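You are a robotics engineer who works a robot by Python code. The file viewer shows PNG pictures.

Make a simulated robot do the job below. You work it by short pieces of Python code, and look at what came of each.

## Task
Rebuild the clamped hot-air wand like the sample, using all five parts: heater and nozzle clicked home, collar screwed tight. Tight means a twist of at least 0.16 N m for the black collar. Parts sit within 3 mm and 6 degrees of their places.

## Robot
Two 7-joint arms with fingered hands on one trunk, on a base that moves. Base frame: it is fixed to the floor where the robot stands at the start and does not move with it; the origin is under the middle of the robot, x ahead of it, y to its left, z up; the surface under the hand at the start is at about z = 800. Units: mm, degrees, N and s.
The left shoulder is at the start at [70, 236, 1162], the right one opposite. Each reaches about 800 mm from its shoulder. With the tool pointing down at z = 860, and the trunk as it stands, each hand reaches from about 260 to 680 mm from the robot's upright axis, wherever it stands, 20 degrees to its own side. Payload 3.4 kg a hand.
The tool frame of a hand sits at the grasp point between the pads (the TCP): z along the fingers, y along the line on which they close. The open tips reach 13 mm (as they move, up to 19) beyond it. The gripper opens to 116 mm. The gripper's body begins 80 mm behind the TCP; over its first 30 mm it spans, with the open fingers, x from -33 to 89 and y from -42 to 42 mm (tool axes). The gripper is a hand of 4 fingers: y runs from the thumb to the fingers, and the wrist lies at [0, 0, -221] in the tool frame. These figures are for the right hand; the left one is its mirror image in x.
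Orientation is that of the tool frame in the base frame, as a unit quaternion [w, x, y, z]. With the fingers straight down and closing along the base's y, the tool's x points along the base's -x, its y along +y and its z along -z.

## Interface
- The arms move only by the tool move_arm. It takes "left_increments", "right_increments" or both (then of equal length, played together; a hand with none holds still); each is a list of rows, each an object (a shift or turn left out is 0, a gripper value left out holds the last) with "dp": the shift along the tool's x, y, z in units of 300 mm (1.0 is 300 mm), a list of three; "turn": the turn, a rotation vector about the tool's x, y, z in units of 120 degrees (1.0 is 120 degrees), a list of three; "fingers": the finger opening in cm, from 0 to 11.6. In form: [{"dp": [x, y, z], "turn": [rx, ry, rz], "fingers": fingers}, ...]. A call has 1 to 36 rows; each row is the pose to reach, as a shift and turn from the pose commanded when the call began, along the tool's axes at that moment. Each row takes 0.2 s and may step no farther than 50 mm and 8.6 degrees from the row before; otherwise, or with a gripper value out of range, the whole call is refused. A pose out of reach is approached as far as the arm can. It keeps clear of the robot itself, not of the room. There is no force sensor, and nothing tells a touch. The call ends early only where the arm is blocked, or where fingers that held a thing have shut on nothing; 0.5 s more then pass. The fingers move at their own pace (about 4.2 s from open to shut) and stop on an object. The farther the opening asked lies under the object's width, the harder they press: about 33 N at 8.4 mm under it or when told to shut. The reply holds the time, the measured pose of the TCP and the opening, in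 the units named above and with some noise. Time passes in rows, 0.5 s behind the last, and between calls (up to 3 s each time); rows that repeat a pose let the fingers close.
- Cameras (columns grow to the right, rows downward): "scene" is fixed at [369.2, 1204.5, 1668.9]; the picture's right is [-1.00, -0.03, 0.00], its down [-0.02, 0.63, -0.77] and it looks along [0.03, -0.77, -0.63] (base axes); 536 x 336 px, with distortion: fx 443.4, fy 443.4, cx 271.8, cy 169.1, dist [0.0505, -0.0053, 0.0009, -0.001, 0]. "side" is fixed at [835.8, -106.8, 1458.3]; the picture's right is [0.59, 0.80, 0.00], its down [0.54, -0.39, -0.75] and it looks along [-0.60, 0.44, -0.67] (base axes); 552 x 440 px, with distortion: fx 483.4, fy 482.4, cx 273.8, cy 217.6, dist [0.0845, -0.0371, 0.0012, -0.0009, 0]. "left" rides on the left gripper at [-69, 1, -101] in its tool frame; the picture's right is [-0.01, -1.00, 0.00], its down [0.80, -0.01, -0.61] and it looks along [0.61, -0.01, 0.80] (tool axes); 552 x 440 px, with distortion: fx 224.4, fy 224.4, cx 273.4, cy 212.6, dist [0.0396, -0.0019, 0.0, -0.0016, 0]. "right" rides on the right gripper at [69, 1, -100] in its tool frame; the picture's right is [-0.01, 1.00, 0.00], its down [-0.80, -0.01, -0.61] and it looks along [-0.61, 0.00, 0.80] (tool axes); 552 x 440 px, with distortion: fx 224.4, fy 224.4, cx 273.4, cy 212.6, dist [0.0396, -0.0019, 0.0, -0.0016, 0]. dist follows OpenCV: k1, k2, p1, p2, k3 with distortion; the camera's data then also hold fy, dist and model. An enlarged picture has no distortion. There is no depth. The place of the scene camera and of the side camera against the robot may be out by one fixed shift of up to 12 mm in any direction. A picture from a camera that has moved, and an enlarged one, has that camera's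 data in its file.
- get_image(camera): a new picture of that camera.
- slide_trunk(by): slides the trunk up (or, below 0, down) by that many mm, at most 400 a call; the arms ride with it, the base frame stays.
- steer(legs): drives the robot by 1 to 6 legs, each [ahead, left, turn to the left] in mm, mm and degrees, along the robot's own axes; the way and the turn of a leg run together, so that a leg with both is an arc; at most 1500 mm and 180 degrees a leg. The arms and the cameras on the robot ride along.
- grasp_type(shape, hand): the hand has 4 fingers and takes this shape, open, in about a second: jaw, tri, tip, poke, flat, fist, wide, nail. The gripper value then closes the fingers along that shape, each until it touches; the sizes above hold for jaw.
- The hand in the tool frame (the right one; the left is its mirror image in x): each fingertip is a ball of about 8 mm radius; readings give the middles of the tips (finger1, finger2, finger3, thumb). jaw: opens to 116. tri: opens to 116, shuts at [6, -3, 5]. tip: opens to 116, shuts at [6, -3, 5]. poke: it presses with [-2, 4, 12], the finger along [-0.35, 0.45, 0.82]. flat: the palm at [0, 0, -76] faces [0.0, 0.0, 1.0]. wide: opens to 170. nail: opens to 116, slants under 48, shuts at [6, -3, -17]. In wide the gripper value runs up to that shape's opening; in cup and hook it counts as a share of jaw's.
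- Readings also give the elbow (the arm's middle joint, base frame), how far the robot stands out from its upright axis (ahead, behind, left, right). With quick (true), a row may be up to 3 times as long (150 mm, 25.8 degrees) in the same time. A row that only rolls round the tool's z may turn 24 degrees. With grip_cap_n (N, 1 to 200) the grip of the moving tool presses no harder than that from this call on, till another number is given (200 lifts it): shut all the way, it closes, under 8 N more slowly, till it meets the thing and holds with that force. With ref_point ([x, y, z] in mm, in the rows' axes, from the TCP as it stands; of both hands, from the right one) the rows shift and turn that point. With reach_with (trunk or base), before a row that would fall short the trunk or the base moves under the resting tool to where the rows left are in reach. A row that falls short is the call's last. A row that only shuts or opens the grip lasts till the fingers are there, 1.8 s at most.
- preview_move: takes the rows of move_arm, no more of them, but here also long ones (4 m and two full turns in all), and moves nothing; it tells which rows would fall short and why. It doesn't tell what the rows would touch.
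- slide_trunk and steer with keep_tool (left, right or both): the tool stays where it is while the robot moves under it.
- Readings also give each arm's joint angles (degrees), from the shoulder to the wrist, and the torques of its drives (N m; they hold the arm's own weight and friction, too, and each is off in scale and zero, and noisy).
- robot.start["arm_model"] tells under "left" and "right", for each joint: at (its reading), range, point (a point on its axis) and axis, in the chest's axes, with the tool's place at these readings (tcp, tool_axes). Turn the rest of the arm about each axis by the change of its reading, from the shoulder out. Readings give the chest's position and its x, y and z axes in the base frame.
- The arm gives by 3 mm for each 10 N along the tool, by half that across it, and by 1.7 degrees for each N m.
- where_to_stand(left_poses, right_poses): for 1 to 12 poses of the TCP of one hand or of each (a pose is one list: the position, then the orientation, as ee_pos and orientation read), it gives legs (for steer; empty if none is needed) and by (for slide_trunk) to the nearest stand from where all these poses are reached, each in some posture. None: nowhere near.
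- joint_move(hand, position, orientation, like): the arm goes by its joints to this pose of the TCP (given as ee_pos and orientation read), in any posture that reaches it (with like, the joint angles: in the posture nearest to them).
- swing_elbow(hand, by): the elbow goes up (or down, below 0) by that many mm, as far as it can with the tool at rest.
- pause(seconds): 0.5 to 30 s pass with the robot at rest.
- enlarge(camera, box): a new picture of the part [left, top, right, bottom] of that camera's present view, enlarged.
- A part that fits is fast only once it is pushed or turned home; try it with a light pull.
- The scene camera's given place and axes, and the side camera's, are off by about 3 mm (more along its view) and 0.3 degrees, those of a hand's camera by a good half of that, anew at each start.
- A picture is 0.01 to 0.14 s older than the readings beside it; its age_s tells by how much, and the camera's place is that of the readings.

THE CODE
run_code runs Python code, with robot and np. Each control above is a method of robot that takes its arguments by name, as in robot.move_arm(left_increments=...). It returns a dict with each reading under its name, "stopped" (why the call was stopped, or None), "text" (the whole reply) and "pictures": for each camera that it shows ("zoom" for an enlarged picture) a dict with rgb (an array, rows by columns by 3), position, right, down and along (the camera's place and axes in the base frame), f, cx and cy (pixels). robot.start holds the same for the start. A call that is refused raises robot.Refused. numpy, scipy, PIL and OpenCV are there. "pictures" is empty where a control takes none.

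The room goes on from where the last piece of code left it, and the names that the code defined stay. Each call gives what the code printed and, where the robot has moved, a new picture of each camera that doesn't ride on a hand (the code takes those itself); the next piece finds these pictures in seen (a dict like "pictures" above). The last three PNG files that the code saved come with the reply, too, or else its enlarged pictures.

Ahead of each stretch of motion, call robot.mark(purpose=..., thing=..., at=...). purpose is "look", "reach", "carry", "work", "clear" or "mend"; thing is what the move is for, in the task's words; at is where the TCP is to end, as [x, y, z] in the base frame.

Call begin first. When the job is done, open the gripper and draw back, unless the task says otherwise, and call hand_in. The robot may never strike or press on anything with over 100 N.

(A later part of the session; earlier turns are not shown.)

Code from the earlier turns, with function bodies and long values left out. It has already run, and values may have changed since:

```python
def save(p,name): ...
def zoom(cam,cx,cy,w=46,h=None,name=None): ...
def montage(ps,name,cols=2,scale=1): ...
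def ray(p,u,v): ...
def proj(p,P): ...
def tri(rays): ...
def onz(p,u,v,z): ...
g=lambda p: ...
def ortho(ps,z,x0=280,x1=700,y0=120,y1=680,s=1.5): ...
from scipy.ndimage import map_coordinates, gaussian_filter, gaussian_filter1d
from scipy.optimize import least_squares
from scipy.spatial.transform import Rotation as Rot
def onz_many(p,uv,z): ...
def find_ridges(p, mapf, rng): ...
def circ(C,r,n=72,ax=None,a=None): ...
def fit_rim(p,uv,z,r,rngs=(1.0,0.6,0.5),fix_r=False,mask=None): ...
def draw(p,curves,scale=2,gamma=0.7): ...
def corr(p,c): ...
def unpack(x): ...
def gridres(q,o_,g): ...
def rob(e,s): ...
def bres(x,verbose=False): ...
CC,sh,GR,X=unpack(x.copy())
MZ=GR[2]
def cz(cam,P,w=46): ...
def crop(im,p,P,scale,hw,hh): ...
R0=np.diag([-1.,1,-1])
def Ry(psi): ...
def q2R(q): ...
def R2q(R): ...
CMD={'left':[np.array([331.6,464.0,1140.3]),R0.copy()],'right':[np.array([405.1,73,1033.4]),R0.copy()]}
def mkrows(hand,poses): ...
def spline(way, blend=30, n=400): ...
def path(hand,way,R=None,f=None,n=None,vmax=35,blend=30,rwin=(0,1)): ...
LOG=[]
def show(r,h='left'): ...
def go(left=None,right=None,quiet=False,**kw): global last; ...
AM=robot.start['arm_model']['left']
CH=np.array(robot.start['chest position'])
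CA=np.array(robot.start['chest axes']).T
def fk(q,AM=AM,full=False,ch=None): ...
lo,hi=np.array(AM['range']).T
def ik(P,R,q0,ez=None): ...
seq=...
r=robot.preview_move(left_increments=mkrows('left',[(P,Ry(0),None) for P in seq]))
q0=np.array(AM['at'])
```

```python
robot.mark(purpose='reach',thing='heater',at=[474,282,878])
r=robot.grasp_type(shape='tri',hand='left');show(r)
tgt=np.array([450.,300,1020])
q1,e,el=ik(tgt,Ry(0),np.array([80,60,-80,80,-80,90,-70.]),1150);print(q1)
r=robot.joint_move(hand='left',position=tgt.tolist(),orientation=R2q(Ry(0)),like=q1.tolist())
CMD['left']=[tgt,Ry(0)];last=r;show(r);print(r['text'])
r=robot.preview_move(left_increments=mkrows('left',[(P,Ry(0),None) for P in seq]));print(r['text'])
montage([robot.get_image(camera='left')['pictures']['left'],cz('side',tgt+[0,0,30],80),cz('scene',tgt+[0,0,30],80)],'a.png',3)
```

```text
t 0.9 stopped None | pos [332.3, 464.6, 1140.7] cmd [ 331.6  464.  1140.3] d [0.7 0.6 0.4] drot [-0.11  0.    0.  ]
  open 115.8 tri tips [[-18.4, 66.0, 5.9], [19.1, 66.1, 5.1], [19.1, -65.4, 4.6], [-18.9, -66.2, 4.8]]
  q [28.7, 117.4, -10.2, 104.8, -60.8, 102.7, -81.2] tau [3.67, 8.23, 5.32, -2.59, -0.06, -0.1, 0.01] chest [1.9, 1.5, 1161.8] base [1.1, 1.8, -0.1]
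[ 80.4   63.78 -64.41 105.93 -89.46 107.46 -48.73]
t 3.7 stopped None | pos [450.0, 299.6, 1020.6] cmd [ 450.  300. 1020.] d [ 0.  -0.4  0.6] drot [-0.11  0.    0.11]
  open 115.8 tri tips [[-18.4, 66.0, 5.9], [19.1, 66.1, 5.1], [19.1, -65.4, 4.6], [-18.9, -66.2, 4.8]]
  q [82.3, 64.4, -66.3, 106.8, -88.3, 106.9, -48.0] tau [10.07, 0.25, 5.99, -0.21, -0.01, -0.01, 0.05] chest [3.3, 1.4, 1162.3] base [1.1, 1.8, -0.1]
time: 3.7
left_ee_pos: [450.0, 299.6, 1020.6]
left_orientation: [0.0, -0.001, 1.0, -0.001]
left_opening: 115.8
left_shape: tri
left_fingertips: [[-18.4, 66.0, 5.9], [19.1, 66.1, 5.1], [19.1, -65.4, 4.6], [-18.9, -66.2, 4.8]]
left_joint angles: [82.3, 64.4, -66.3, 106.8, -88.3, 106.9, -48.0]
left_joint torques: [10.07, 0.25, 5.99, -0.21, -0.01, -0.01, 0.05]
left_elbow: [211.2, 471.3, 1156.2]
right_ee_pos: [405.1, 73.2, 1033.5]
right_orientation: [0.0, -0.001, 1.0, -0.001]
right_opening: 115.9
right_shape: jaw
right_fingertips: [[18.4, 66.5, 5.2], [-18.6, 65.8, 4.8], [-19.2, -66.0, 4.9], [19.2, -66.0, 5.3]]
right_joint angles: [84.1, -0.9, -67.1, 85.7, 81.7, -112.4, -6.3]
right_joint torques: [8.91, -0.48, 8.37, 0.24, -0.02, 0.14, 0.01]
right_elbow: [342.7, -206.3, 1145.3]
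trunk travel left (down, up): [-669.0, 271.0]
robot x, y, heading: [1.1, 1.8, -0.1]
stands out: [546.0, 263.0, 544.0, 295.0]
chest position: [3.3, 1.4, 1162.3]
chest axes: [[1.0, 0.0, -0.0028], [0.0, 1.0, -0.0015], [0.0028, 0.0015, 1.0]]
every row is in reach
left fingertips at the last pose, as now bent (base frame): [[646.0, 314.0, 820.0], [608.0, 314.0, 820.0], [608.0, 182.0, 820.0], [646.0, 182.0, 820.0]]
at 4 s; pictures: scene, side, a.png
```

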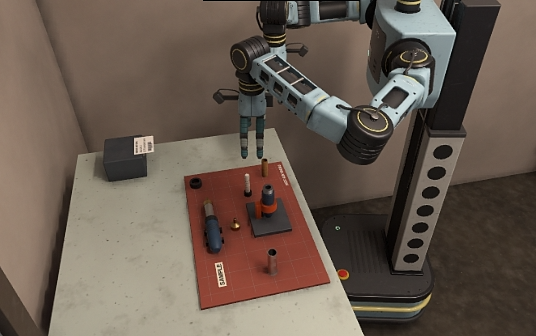

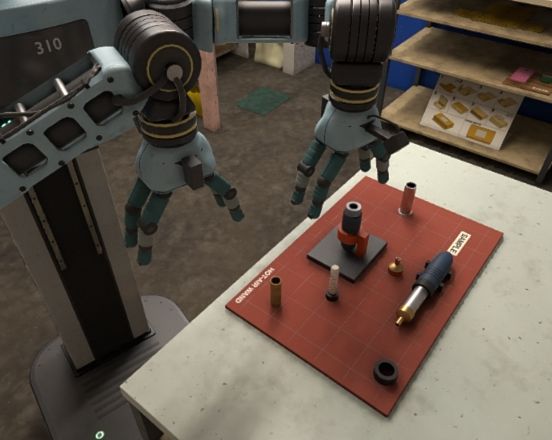

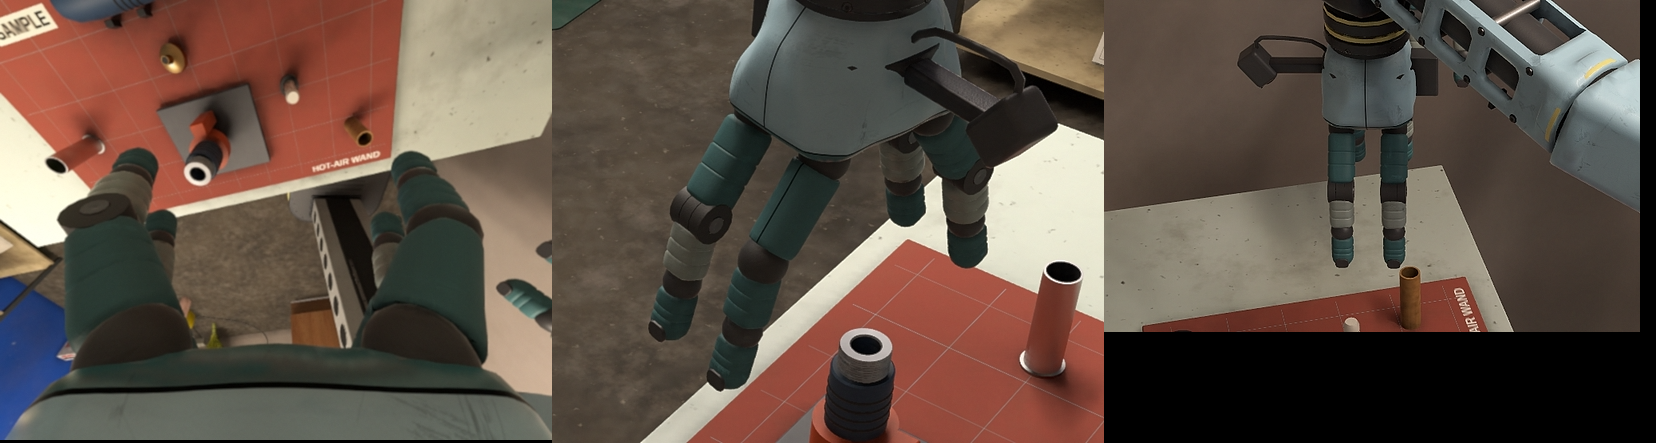

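```python
def gmap(g):
    th=np.radians(GR[3]);return np.c_[GR[0]+50*(g[:,0]*np.cos(th)-g[:,1]*np.sin(th)),GR[1]+50*(g[:,0]*np.sin(th)+g[:,1]*np.cos(th)),np.full(len(g),MZ)]
HC=[]
def handcal(verbose=True):
    tiles=[zoom('left',cx,cy,w=92) for cx in (92,276,460) for cy in (74,200)]
    c=CC['left'].copy()
    for rng in (5,2.5):
        obs=[(p,find_ridges(corr(p,c),gmap,rng)) for p in tiles]
        f=lambda c:np.concatenate([gridres(corr(p,c),o_,GR) for p,o_ in obs if len(o_)]+[c[:3]*0.02,(c[3:]-CC['left'][3:])*0.2])
        c=least_squares(f,c,loss='cauchy',f_scale=1 if rng==5 else 0.1).x
    e=f(c);q=corr(tiles[0],c)
    Rt=q2R(last['left_orientation']);Pt=np.array(last['left_ee_pos'])
    Rc=np.array([q['right'],q['down'],q['along']]).T
    if verbose:print('handcal',c,len(e),round(np.median(abs(e)),3),'cam in read tool',Rt.T@(q['position']-Pt),'in cmd tool',CMD['left'][1].T@(q['position']-CMD['left'][0]))
    HC.append((q['position'],Rc,Pt,Rt,CMD['left'][0].copy(),CMD['left'][1].copy()))
    return c
c=handcal()
L=path('left',[(456,282.5,940)],f=36,n=12)
Rr=path('right',[(385,-50,1033.4)],n=12)
r=go(L,Rr);show(r,'right')
c=handcal()
montage([robot.get_image(camera='left')['pictures']['left'],cz('side',CMD['left'][0],60),cz('scene',CMD['left'][0],60)],'a.png',3)
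```

```text
handcal [-0.81  0.95  0.38  0.18  0.16  0.07] 377 0.024 cam in read tool [-68.89   1.91 -99.78] in cmd tool [ -68.89    1.85 -100.38]
t 7.4 stopped None | pos [456.2, 282.2, 941.2] cmd [456.  282.5 940. ] d [ 0.2 -0.3  1.2] drot [-0.11  0.    0.11]
  open 37.2 tri tips [[-19.4, 26.3, 4.0], [19.1, 26.1, 3.7], [19.7, -25.9, 4.1], [-19.6, -25.9, 3.9]]
  q [73.9, 63.3, -70.7, 108.2, -95.2, 96.7, -46.5] tau [9.76, 1.62, 6.09, 0.28, -0.06, -0.09, 0.01] chest [3.1, 1.4, 1162.0] base [1.1, 1.8, -0.1]
t 7.4 stopped None | pos [384.0, -50.9, 1033.4] cmd [ 385.   -50.  1033.4] d [-1.  -0.9  0. ] drot [-0.11  0.    0.11]
  open 115.9 jaw tips [[18.4, 66.5, 5.2], [-18.6, 65.8, 4.8], [-19.2, -66.0, 4.9], [19.2, -66.0, 5.3]]
  q [95.1, 28.7, -78.1, 111.3, 99.5, -101.7, -6.0] tau [8.04, 0.86, 8.99, -1.16, 0.01, 0.09, 0.08] chest [3.1, 1.4, 1162.0] base [1.1, 1.8, -0.1]
handcal [-0.99  1.1   0.06  0.12  0.25  0.09] 278 0.022 cam in read tool [-68.02   1.26 -99.46] in cmd tool [ -68.21    1.3  -100.66]
at 7 s; pictures: scene, side, a.png
```

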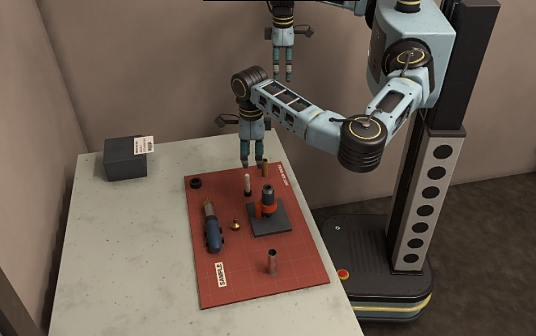

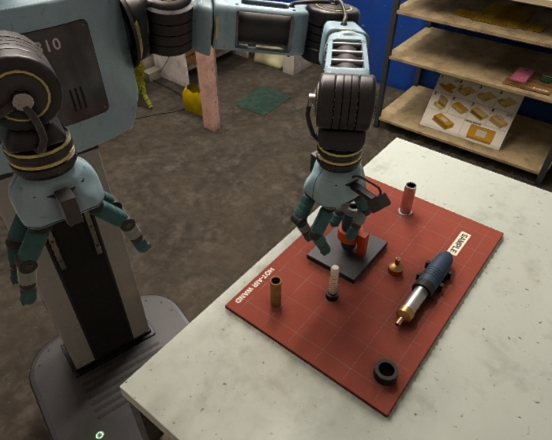

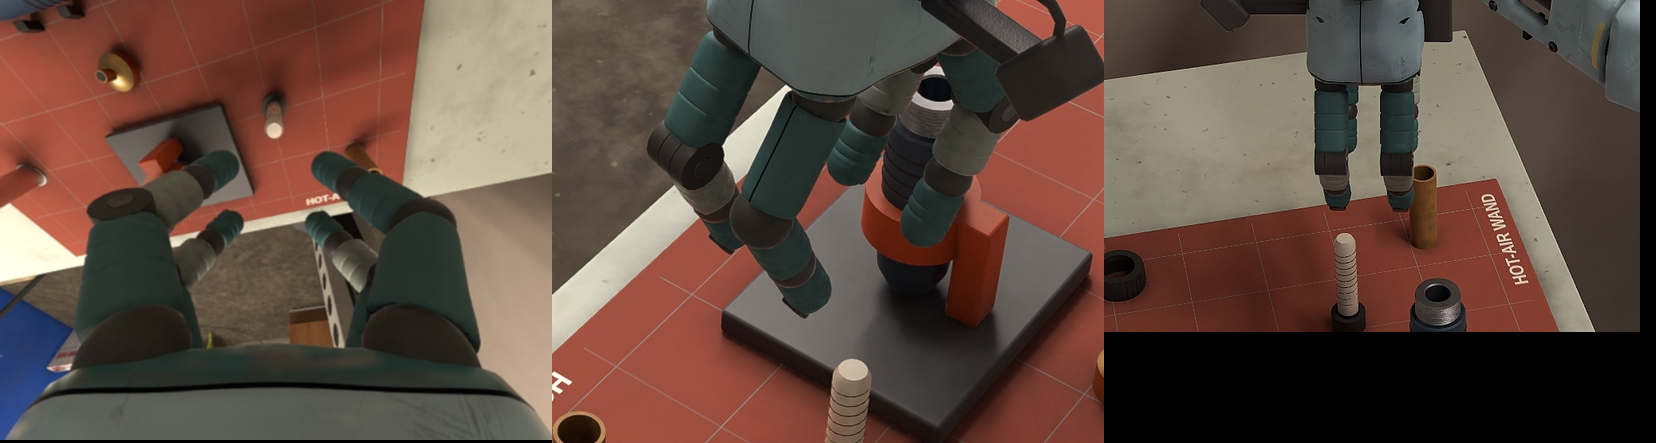

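```python
def sph(p,C,r,n=90):
    d=np.array(C)-p['position'];L=np.linalg.norm(d);d/=L
    return circ(np.array(C)-d*r*r/L,r*np.sqrt(1-r*r/L/L),n,ax=d)
def tipsW(r=None):
    r=r or last;return np.array(r['left_ee_pos'])+np.array(r['left_fingertips'])@q2R(r['left_orientation']).T
def hz(P,w,c):
    p0=corr(robot.get_image(camera='left')['pictures']['left'],c);u,v=proj(p0,P)[0]
    return corr(zoom('left',u,v,w=w),c)
tw=tipsW();print(tw)
ims=[]
for i in (0,3):
    for p in (hz(tw[i],40,c),cz('side',tw[i],20),cz('scene',tw[i],15)):
        ims.append(draw(p,[sph(p,t,8,150) for t in tw],1,0.55))
montage(ims,'a.png',3)
p0=robot.get_image(camera='right')['pictures']['right'];save(p0,'b.png')
```

```text
[[475.55 308.53 937.15]
 [437.05 308.25 937.45]
 [436.55 256.25 937.15]
 [475.85 256.33 937.35]]
at 7 s; pictures: a.png, b.png
```

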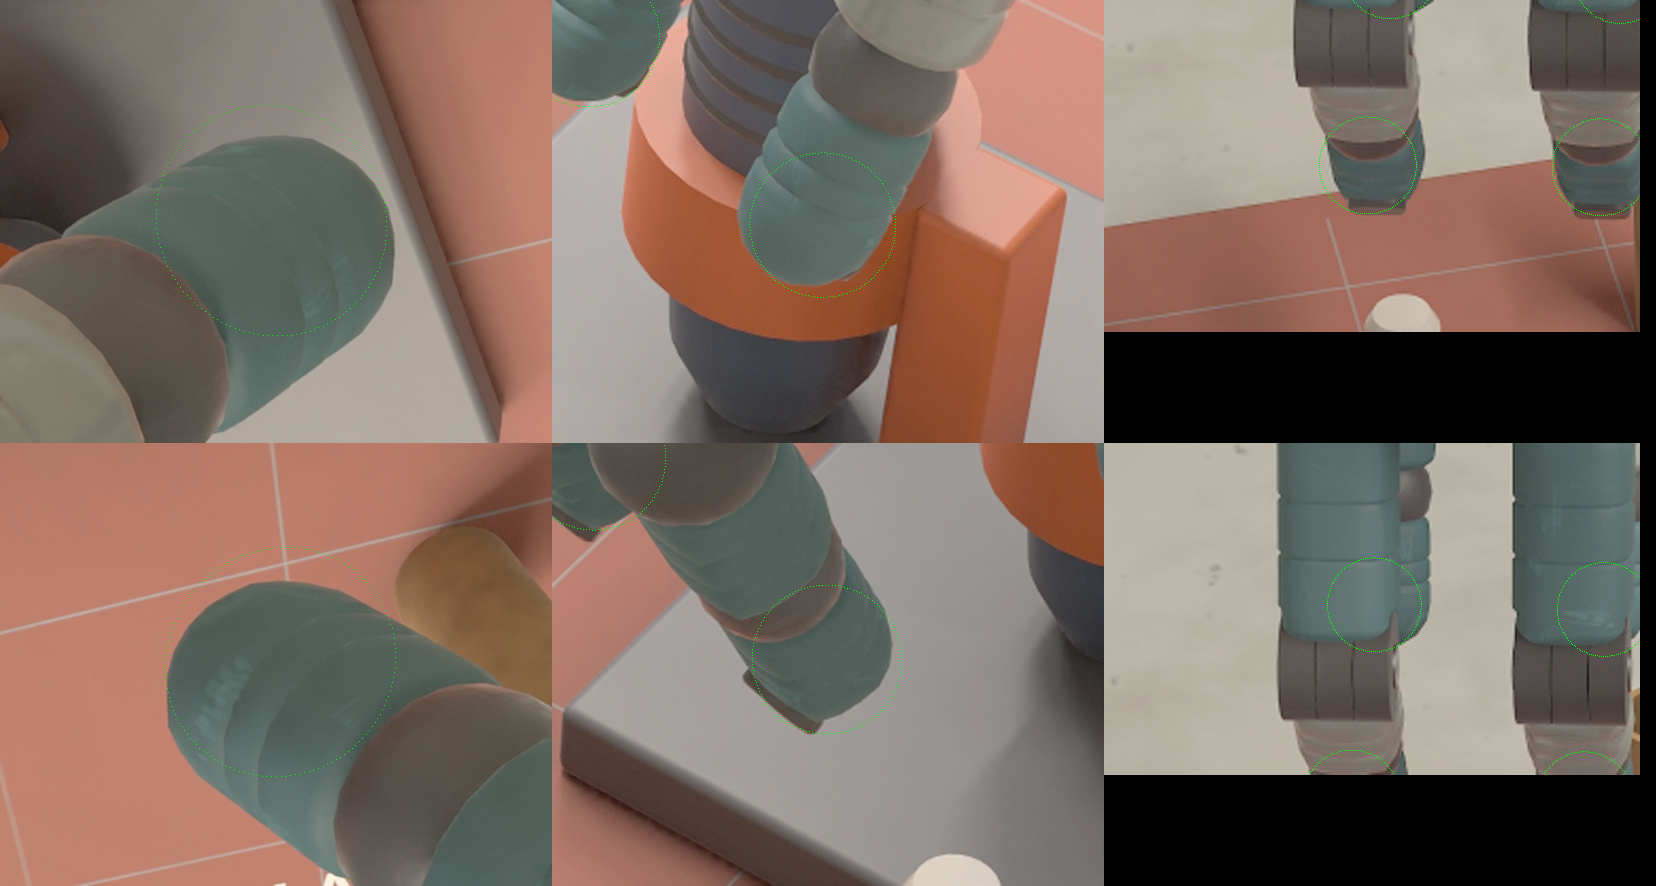

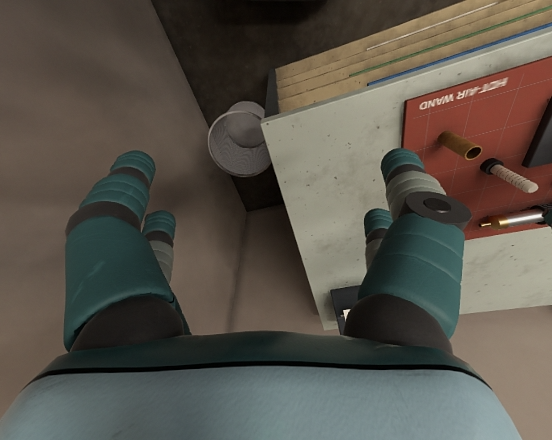

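```python
robot.mark(purpose='reach',thing='heater',at=[456.1,282.9,875.5])
r=go(path('left',[(456.1,282.9,875.5)],f=25,n=7))
c=handcal()
tw=tipsW();print(tw)
def tipsM(r=None):
    # tips in world from the grid-calibrated hand camera
    r=r or last;t=np.array(r['left_fingertips']);P,R=toolW();return P+t@R.T
# hand-eye from the previous stop (tool centre measured there)
Pcam,Rcam=HC[1][0],HC[1][1]
Rt_=Rot.from_rotvec(np.radians([0.0,0.0,0.1])).as_matrix()@R0
HE_R=np.linalg.inv(Rcam)@Rt_;HE_P=np.linalg.inv(Rcam)@(np.array([455.4,282.1,941.5])-Pcam)
def toolW(i=-1): return HC[i][0]+HC[i][1]@HE_P,HC[i][1]@HE_R
P,R=toolW();print('tool',P,'pinch',P+R@[-18.6,0,4.5],X['heater'],np.degrees(Rot.from_matrix(R@R0.T).as_rotvec()))
ims=[]
pc=P+R@[-18.6,0,4.5]
for p in (hz(pc,70,c),cz('side',pc,30),cz('scene',pc,25)):
    ims.append(draw(p,[circ(X['heater'],5)],1,0.65))
montage(ims,'a.png',3)
```

```text
t 9.2 stopped None | pos [456.3, 282.2, 877.2] cmd [456.1 282.9 875.5] d [ 0.2 -0.7  1.7] drot [-0.11  0.11  0.11]
  open 25.1 tri tips [[-18.9, 20.4, 3.7], [19.2, 19.7, 3.6], [18.7, -20.1, 3.9], [-18.1, -19.7, 4.8]]
  q [67.4, 62.8, -74.1, 106.6, -100.8, 88.6, -47.4] tau [9.29, 2.63, 6.01, 0.96, -0.1, -0.17, -0.01] chest [3.1, 1.4, 1162.0] base [1.1, 1.8, -0.1]
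handcal [ 0.36  0.23 -0.62  0.11  0.12  0.09] 205 0.013 cam in read tool [-68.47   1.79 -99.62] in cmd tool [ -68.86    1.43 -101.18]
[[475.15 302.63 873.42]
 [437.05 301.85 873.6 ]
 [437.63 262.05 873.38]
 [474.43 262.53 872.4 ]]
tool [456.11 282.63 877.56] pinch [474.71 282.66 873.05] [474.1  282.47 883.18] [0.   0.02 0.1 ]
at 9 s; pictures: scene, side, a.png
```

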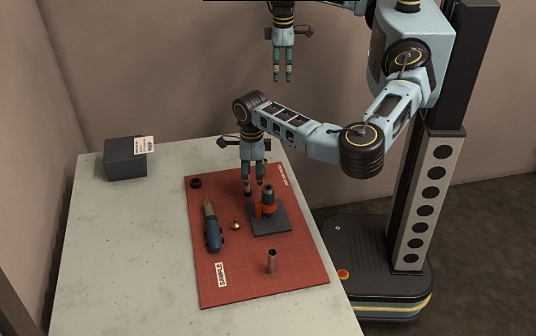

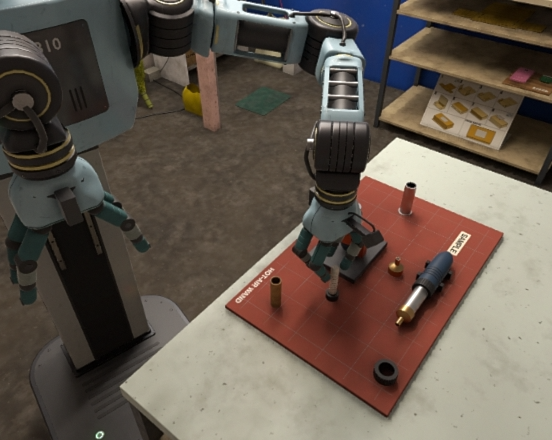

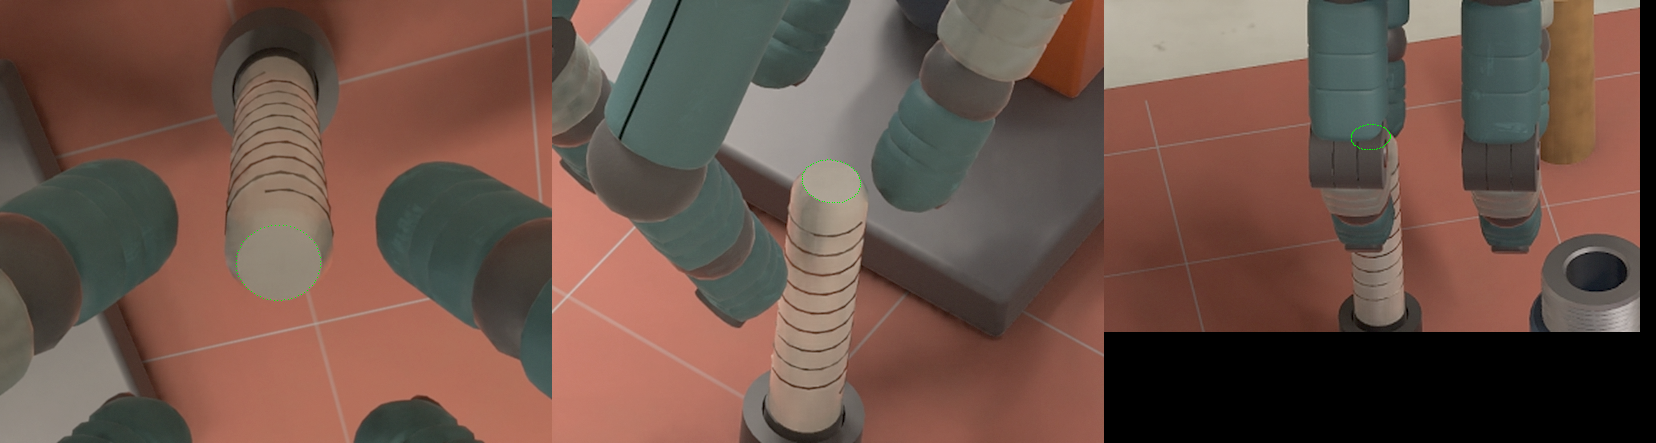

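```python
P=np.array([455.55,282.7,875.5])
r=go([(P,R0,25),(P,R0,0),(P,R0,0),(P,R0,0)],grip_cap_n=18)
c=handcal();P,R=toolW();pc=P+R@[-18.6,0,4.5];print('pinch',pc)
ims=[]
for p in (hz(pc+[-8,0,0],70,c),cz('side',pc,30),cz('scene',pc,25)):
    ims.append(draw(p,[circ(X['heater'],5)],1,0.65))
montage(ims,'a.png',3);print(r['text'][-300:])
```

```text
t 11.4 stopped None | pos [455.3, 282.9, 876.5] cmd [455.55 282.7  875.5 ] d [-0.25  0.2   1.  ] drot [-0.11  0.11  0.11]
  open 8.4 tri tips [[-19.0, 11.8, 4.0], [19.4, 5.0, 2.8], [18.6, -4.8, 2.5], [-18.9, -11.3, 3.3]]
  q [67.3, 62.9, -74.1, 106.8, -100.9, 88.5, -47.2] tau [9.71, 2.26, 6.1, 0.78, -0.07, -0.1, 0.0] chest [3.1, 1.4, 1162.0] base [1.1, 1.8, -0.1]
handcal [-1.31  1.57 -0.1   0.21  0.14  0.06] 199 0.021 cam in read tool [-68.49   0.63 -99.54] in cmd tool [ -68.44    1.17 -100.4 ]
pinch [473.79 282.19 872.25]
eft joints allow a turn about the tool's z of: [120.0, -220.0]
trunk travel left (down, up): [-669.0, 271.0]
robot x, y, heading: [1.1, 1.8, -0.1]
stands out: [551.0, 263.0, 538.0, 404.0]
chest position: [3.1, 1.4, 1162.0]
chest axes: [[1.0, 0.0, -0.0027], [0.0, 1.0, -0.0009], [0.0027, 0.0009, 1.0]]
at 11 s; pictures: scene, side, a.png
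```

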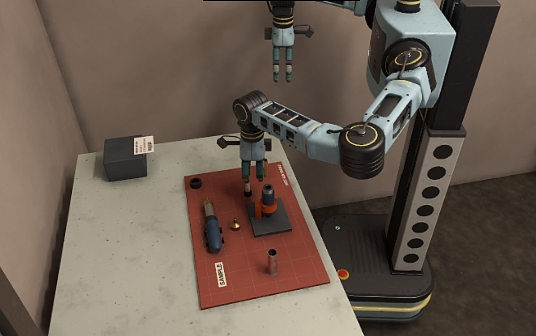

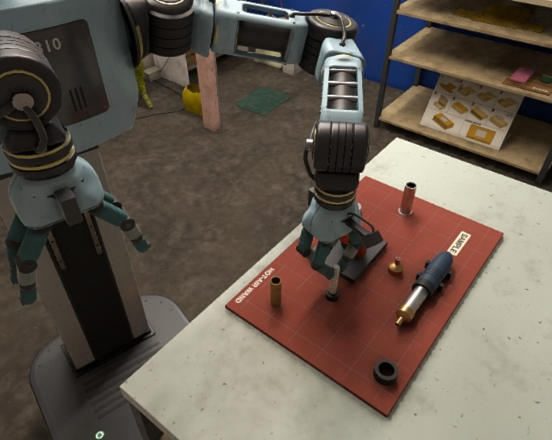

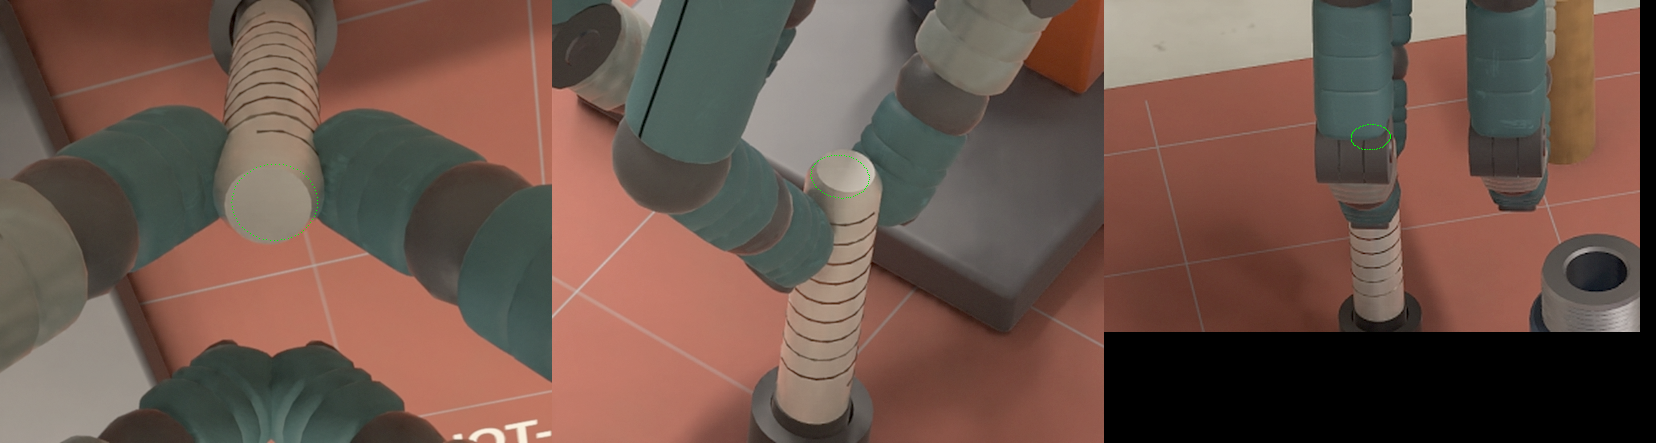

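```python
robot.mark(purpose='carry',thing='heater',at=[394.1,374.1,973])
P0=CMD['left'][0].copy()
L=[(P0+[0,0,dz],R0,None) for dz in (2,7,14)]
sv=CMD['left'];CMD['left']=[P0+[0,0,14],R0]
fn,Ltot=spline([P0+[0,0,14],P0+[0,0,132],(394.1,374.1,1007),(394.1,374.1,994.5)],[70,12]);CMD['left']=sv
n=13
for i in range(1,n+1):
    t=i/n;s=(3*t*t-2*t**3)+(t**3-2*t*t+t)*(9*n/Ltot);L.append((fn(s),R0,None))
print(np.array([l[0] for l in L]))
r=go(L)
c=handcal();P,R=toolW();pc=P+R@[-18.6,0,4.5];print('pinch',pc)
H=X['handle']
V=[hz(H+[0,0,25],50,c),cz('side',H+[0,0,35],32),cz('scene',H+[0,0,35],30)]
montage([draw(p,[circ(H,12.6)],1,0.65) for p in V],'a.png',3)
```

```text
[[ 455.55  282.7   877.5 ]
 [ 455.55  282.7   882.5 ]
 [ 455.55  282.7   889.5 ]
 [ 455.55  282.7   900.75]
 [ 455.55  282.7   915.94]
 [ 455.55  282.7   934.23]
 [ 454.99  283.53  954.74]
 [ 452.18  287.71  976.04]
 [ 445.38  297.82  994.76]
 [ 434.56  313.92 1005.17]
 [ 422.86  331.32 1007.23]
 [ 412.15  347.25 1007.15]
 [ 403.01  360.85 1007.07]
 [ 396.18  371.01 1004.65]
 [ 394.18  373.98  997.44]
 [ 394.1   374.1   994.5 ]]
t 15.2 stopped None | pos [392.8, 373.2, 994.1] cmd [394.1 374.1 994.5] d [-1.3 -0.9 -0.4] drot [-0.11  0.11  0.11]
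  open 8.4 tri tips [[-19.0, 11.8, 4.0], [19.4, 5.0, 2.8], [18.6, -4.8, 2.5], [-18.9, -11.3, 3.3]]
  q [77.4, 84.6, -66.2, 116.4, -85.9, 100.5, -58.0] tau [6.28, 1.77, 5.84, -0.26, -0.08, -0.18, 0.03] chest [2.6, 1.3, 1160.8] base [1.1, 1.8, -0.1]
handcal [-0.96  0.67 -0.42  0.18  0.12  0.12] 255 0.027 cam in read tool [ -69.25    1.42 -101.22] in cmd tool [ -68.14    0.87 -100.68]
pinch [412.06 373.38 991.51]
at 15 s; pictures: scene, side, a.png
```

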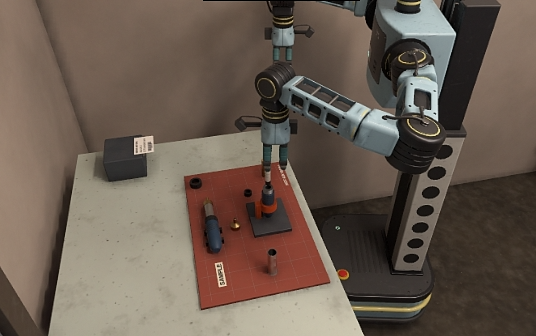

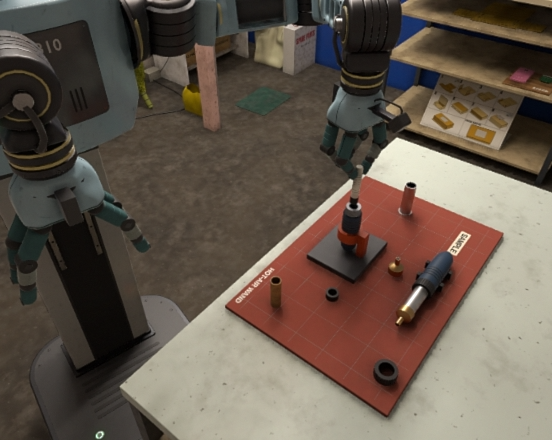

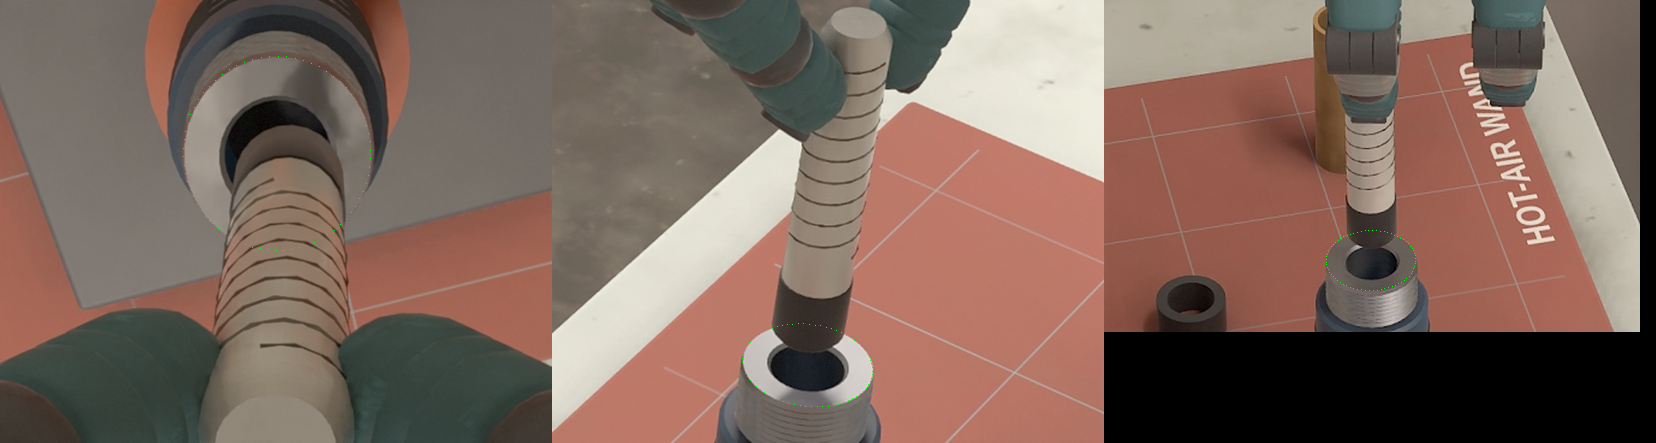

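```python
def sil(p,x,z,zref,r,sgn):
    ax=np.array([x[2],x[3],1.]);C=np.array([x[0],x[1],zref])+ax*(z-zref);ax/=np.linalg.norm(ax)
    v=p['position']-C;v-=ax*(v@ax);L=np.linalg.norm(v);v/=L;w=np.cross(ax,v)
    n=v*r/L+sgn*w*np.sqrt(1-r*r/L/L);return C+r*n,n
def fit_cyl(views,x0,zref,r,rngs=(1.8,0.8,0.5),name=None,fix_tilt=False):
    # views: (pic, zlo, zhi)
    x=np.r_[x0,0,0,r] if len(x0)==2 else np.r_[x0,r]
    for rng in rngs:
        E=[];ss=np.arange(-rng,rng+1e-6,0.03)
        for k,(p,zl,zh) in enumerate(views):
            im=gaussian_filter(p['rgb'].astype(float),(0.6,0.6,0));h,w=im.shape[:2]
            for z in np.linspace(zl,zh,25):
                for sg in(-1,1):
                    S,n=sil(p,x,z,zref,x[4],sg);q=proj(p,S+ss[:,None]*n)
                    if q.min()<1 or q[:,0].max()>w-2 or q[:,1].max()>h-2: continue
                    pr=np.array([map_coordinates(im[...,c_],[q[:,1],q[:,0]],order=1) for c_ in range(3)])
                    gr=np.linalg.norm(gaussian_filter1d(pr,4,axis=1,order=1,mode='nearest'),axis=0);m=np.argmax(gr)
                    if 1<m<len(ss)-2:E.append((k,*ray(p,*q[m]),S+ss[m]*n))
        o=np.array([e[1] for e in E]);d=np.array([e[2] for e in E]);K=np.array([e[0] for e in E])
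        def f(x):
            n=np.cross(d,[x[2],x[3],1]);n/=np.linalg.norm(n,axis=1)[:,None]
            return np.r_[abs(((o-[x[0],x[1],zref])*n).sum(1))-x[4],x[2:4]*(3000 if fix_tilt else 1),(x[4]-r)]
        x=least_squares(f,x,loss='cauchy',f_scale=0.5 if rng>1 else 0.12,x_scale=[1,1,.02,.02,1]).x
    e=f(x)[:len(K)]
    print('axis at z=%.1f'%zref,x[:2],'off',x[:2]-H[:2],'tilt deg',np.degrees(x[2:4]),'r %.2f'%x[4],[(int((K==k).sum()),round(float(np.median(abs(e[K==k]))),2)) for k in range(len(views))])
    return x
def axpt(x,zref,z):return np.array([x[0]+x[2]*(z-zref),x[1]+x[3]*(z-zref),z])
xh=fit_cyl([(V[0],946,980),(V[1],946,975),(V[2],946,970)],[412.5,373.3],929.5,6.5)
montage([draw(p,[circ(H,12.6),circ(axpt(xh,929.5,943.5),6.9),circ(axpt(xh,929.5,930.5),6.9),circ(axpt(xh,929.5,1002.5),5)],2,0.65) for p in V[:2]],'a.png',2)
```

```text
axis at z=929.5 [412.1  373.46] off [-0.52 -0.86] tilt deg [0.93 0.32] r 6.55 [(50, 0.17), (50, 0.07), (50, 0.08)]
at 15 s; pictures: none, as the robot has not moved
```

```python
V=[hz(H+[0,0,25],50,c),cz('side',H+[0,0,38],34),cz('scene',H+[0,0,35],30)]
xh=fit_cyl([(V[0],946,980),(V[1],946,975),(V[2],946,970)],[412.5,373.3],929.5,6.5)
xp=fit_cyl([(V[0],932,942),(V[1],932,942),(V[2],932,942)],[412.5,373.3],936,6.9,fix_tilt=True)
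montage([draw(p,[circ(H,12.6),circ(axpt(xh,929.5,943.5),6.9),circ(axpt(xh,929.5,930.5),6.9),circ(axpt(xh,929.5,1002.5),5)],2,0.65)[:,280:830] for p in V],'a.png',3)
```

```text
axis at z=929.5 [412.1  373.44] off [-0.53 -0.88] tilt deg [0.94 0.33] r 6.54 [(50, 0.16), (50, 0.07), (50, 0.08)]
axis at z=936.0 [412.39 373.48] off [-0.24 -0.84] tilt deg [ 0. -0.] r 6.90 [(50, 0.23), (50, 0.1), (50, 0.04)]
at 15 s; pictures: a.png
```

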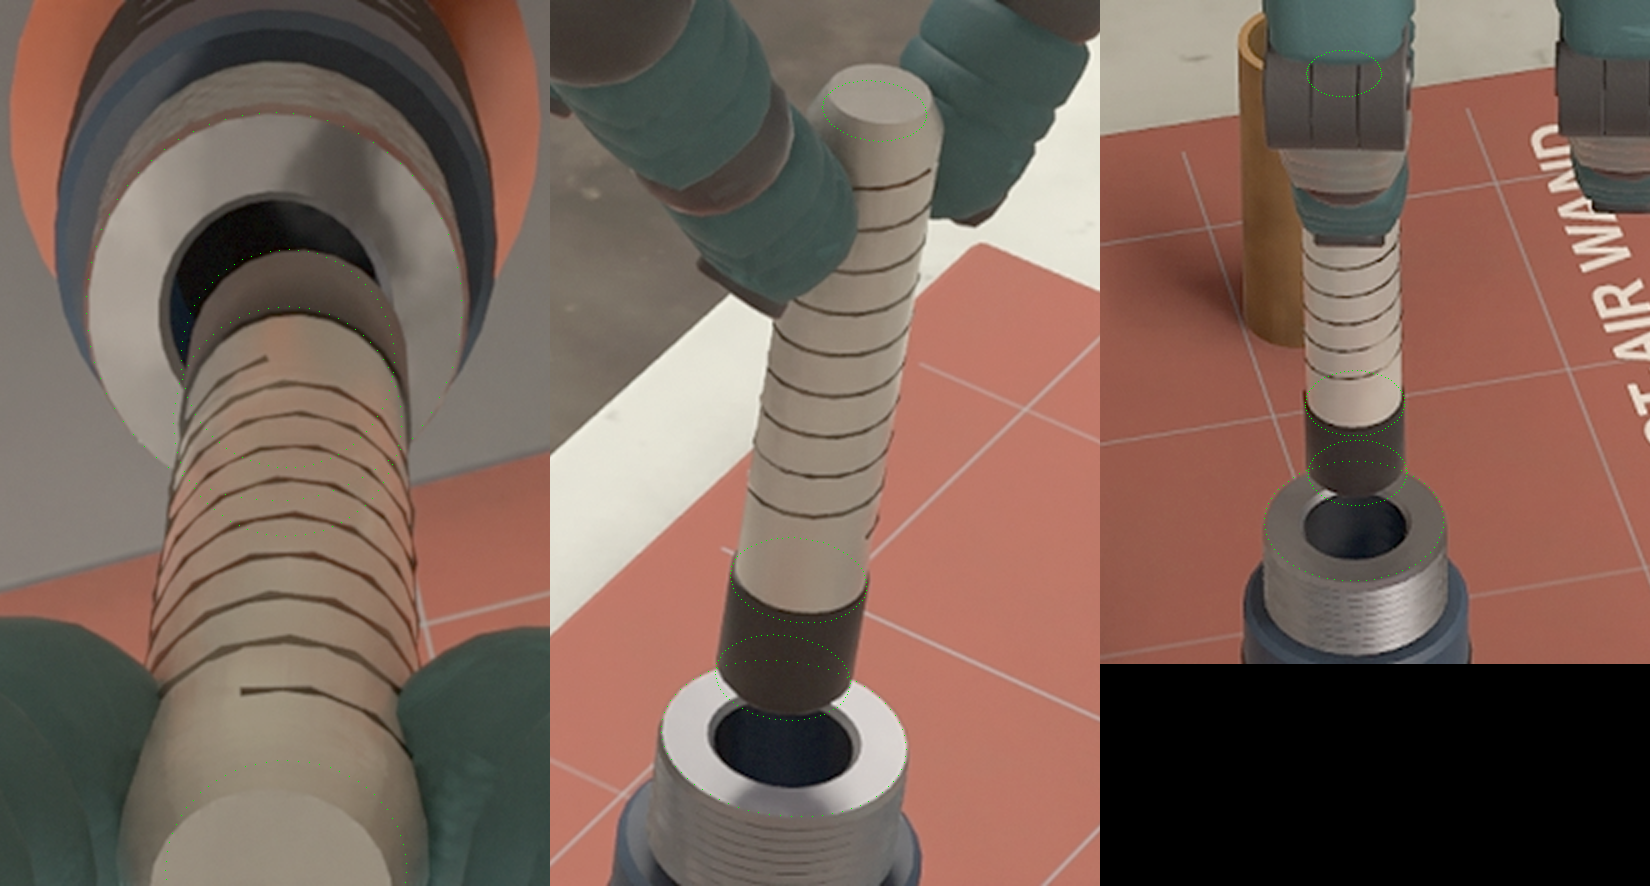

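```python
def rim3d(ps,C0,r,rngs=(1.5,0.7,0.4),masks=None,it=2):
    C=np.array(C0,float)
    for _ in range(it):
        rays=[];info=[]
        for k,p in enumerate(ps):
            Ci,ri,e=fit_rim(p,proj(p,C)[0],C[2],r,rngs=rngs if _==0 else rngs[1:],fix_r=True,mask=None if masks is None else masks[k]);rays.append(ray(p,*proj(p,Ci)[0]));info.append(round(e,2))
        C,e=tri(rays)
    print('rim',C,'off',C-H,e,info);return C
ph=hz([412.5,373.5,1003],30,c)
Ct=rim3d([ph,V[1]],[412.6,373.7,1003.5],5,rngs=(0.9,0.6,0.4))
montage([draw(p,[circ(Ct,5)],2,0.65)[:,280:830] for p in (ph,V[1])],'a.png',2)
```

```text
rim [ 412.93  374.54 1004.11] off [ 0.3   0.22 81.83] [0.13, 0.13] [np.float64(0.03), np.float64(0.08)]
at 15 s; pictures: a.png
```

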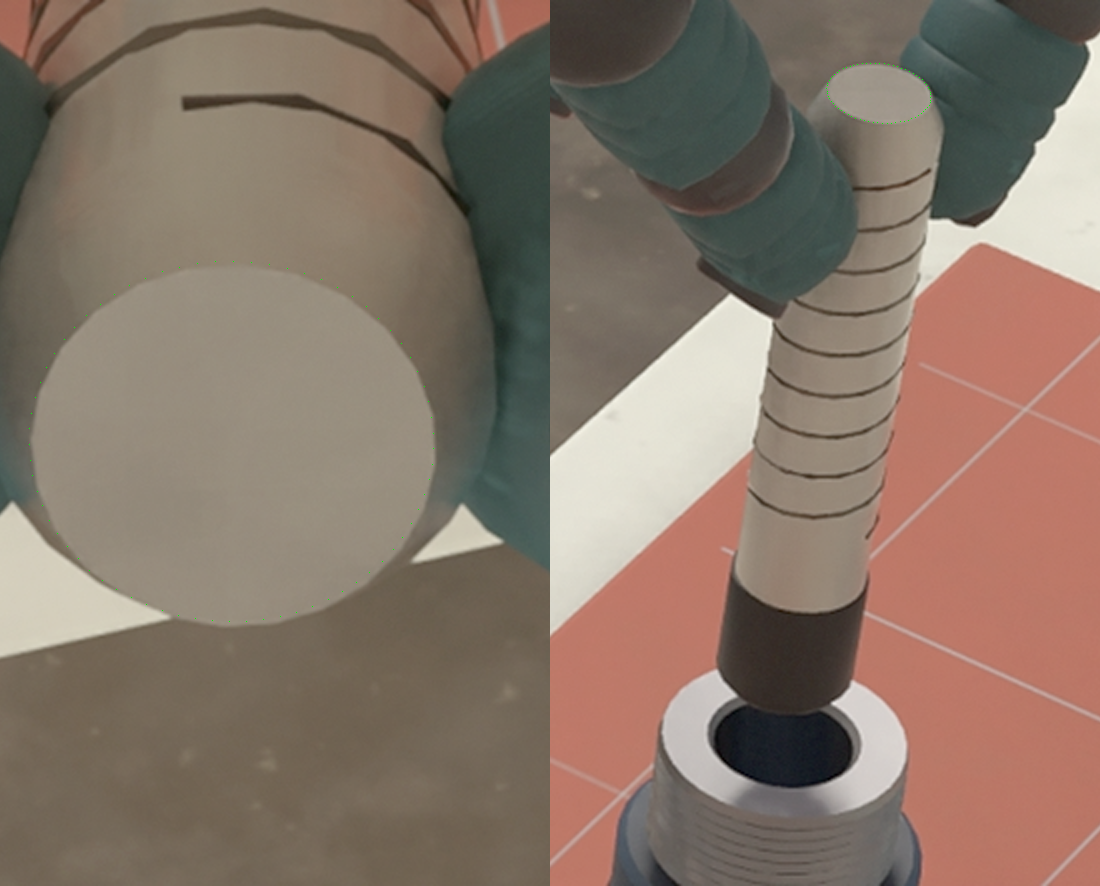

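```python
def fixpose(A,d,At):
    d=np.array(d,float);d/=np.linalg.norm(d);Rf=Rot.from_rotvec(np.cross(d,[0,0,1])).as_matrix()
    return np.array(At)+Rf@(CMD['left'][0]-A),Rf@CMD['left'][1]
A=np.array([412.36,373.42,931.1])
P,R=fixpose(A,Ct-A,[H[0],H[1],931.1]);print(P)
r=go([(P+[0,0,-dz],R,None) for dz in (1.5,4,6.5,9,11.5,14,16.5,18.5)])
Pin=P.copy();Rin=R.copy()
def topz(p,C0,r,rngs=(1.2,0.7,0.4),mask=None):
    Ci,ri,e=fit_rim(p,proj(p,C0)[0],C0[2],r,rngs=rngs,fix_r=True,mask=mask);o,d=ray(p,*proj(p,Ci)[0])
    t=((H[:2]-o[:2])@d[:2])/(d[:2]@d[:2]);Q=o+t*d;print('top',Q,'off',Q-H,'e',round(e,2));return Q
ps=cz('side',H+[0,0,32],30);Q=topz(ps,[H[0],H[1],985.6],5)
c=handcal();print(toolW()[0])
montage([draw(p,[circ(Q,5)],1,0.65) for p in (hz(H+[0,0,25],50,c),ps,cz('scene',H+[0,0,30],25))],'a.png',3)
```

```text
[393.88 374.03 994.36]
t 17.1 stopped None | pos [394.0, 373.0, 975.9] cmd [393.88 374.03 975.86] d [ 0.12 -1.03  0.04] drot [-0.2   0.21  0.12]
  open 8.4 tri tips [[-19.0, 11.8, 4.0], [19.4, 5.0, 2.8], [18.6, -4.8, 2.5], [-18.9, -11.3, 3.3]]
  q [75.2, 85.0, -67.6, 117.4, -88.4, 97.6, -57.7] tau [6.26, 2.6, 5.71, -0.17, -0.15, -0.18, 0.01] chest [2.5, 1.3, 1160.8] base [1.1, 1.8, -0.1]
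top [413.6  375.18 985.1 ] off [ 0.97  0.85 62.83] e 0.04
handcal [-0.44  0.17  0.37  0.19  0.12  0.04] 265 0.024 cam in read tool [ -68.77    1.94 -100.38] in cmd tool [ -69.26    1.39 -100.17]
[394.21 373.89 976.96]
at 17 s; pictures: scene, side, a.png
```

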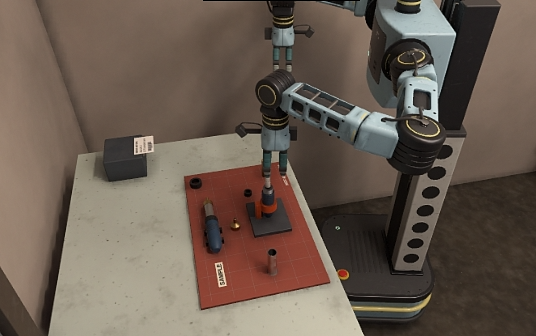

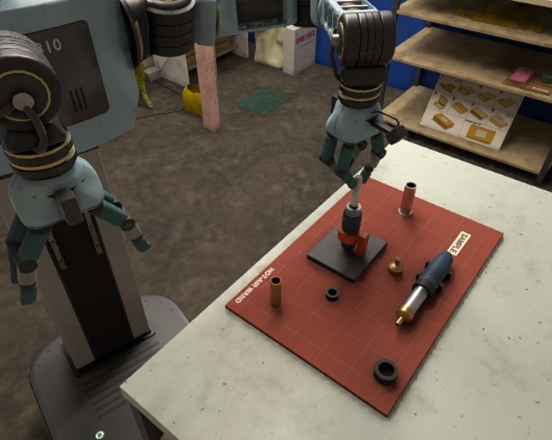

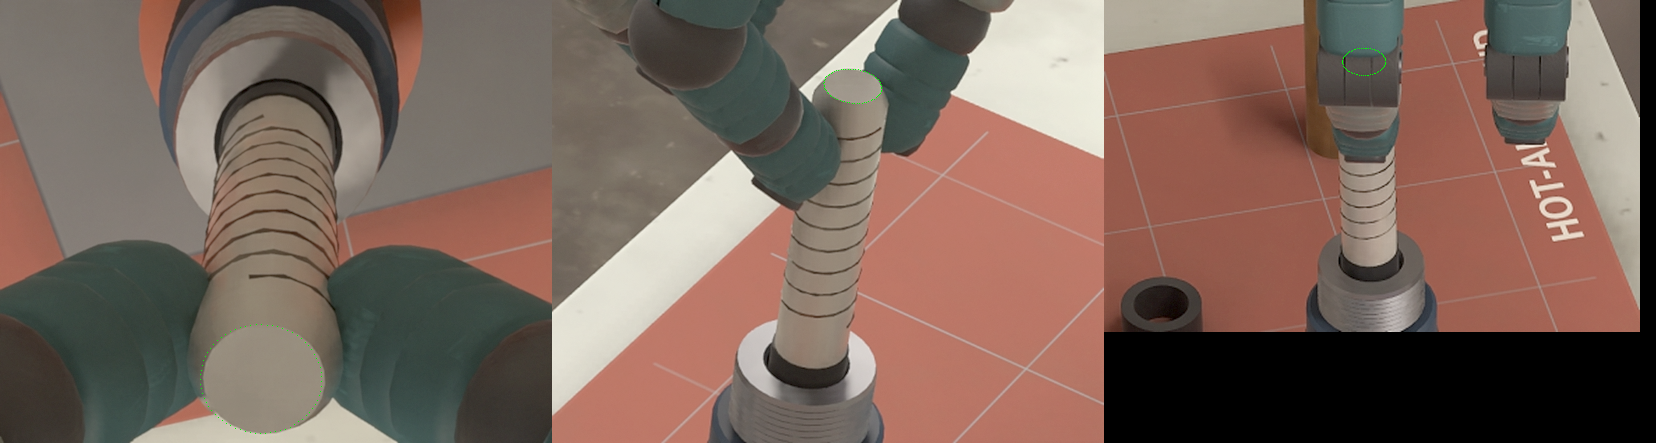

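```python
robot.mark(purpose='work',thing='heater',at=[393.2,373.4,967])
P0=CMD['left'][0].copy()
r=go([(P0+[-0.7*min(1,dz/3),-0.6*min(1,dz/3),-dz],Rin,None) for dz in (1.5,3,4.5,6,7.5,9)])
ps=cz('side',H+[0,0,32],30);c=handcal();print(toolW()[0])
Q=topz(ps,[H[0],H[1],982.3],5,rngs=(2,1,0.5))
ph=hz(H+[0,0,35],55,c)
Ct=rim3d([ph,ps],Q,5)
montage([draw(p,[circ(Ct,5)],1,0.65) for p in (ph,ps,cz('scene',H+[0,0,30],25))],'a.png',3)
```

```text
t 18.5 stopped None | pos [393.9, 373.5, 971.6] cmd [393.18 373.43 966.86] d [0.72 0.07 4.74] drot [ 0.03 -0.13  0.23]
  open 8.4 tri tips [[-19.4, 13.2, 4.3], [19.4, 5.0, 2.8], [18.6, -4.8, 2.5], [-19.4, -9.8, 2.7]]
  q [74.6, 85.4, -67.9, 118.0, -89.1, 96.4, -57.5] tau [2.7, 0.3, 2.44, 0.55, 0.5, -0.31, -0.01] chest [1.2, 0.6, 1160.4] base [1.1, 1.8, -0.1]
handcal [-1.1   0.15  0.16  0.21  0.16  0.04] 260 0.021 cam in read tool [ -67.8     0.59 -100.09] in cmd tool [ -68.34    0.94 -104.97]
[393.25 372.89 972.26]
top [412.58 374.28 981.22] off [-0.04 -0.04 58.95] e 0.02
rim [412.64 374.08 981.44] off [ 0.01 -0.24 59.16] [0.11, 0.11] [np.float64(0.01), np.float64(0.04)]
at 18 s; pictures: scene, side, a.png
```

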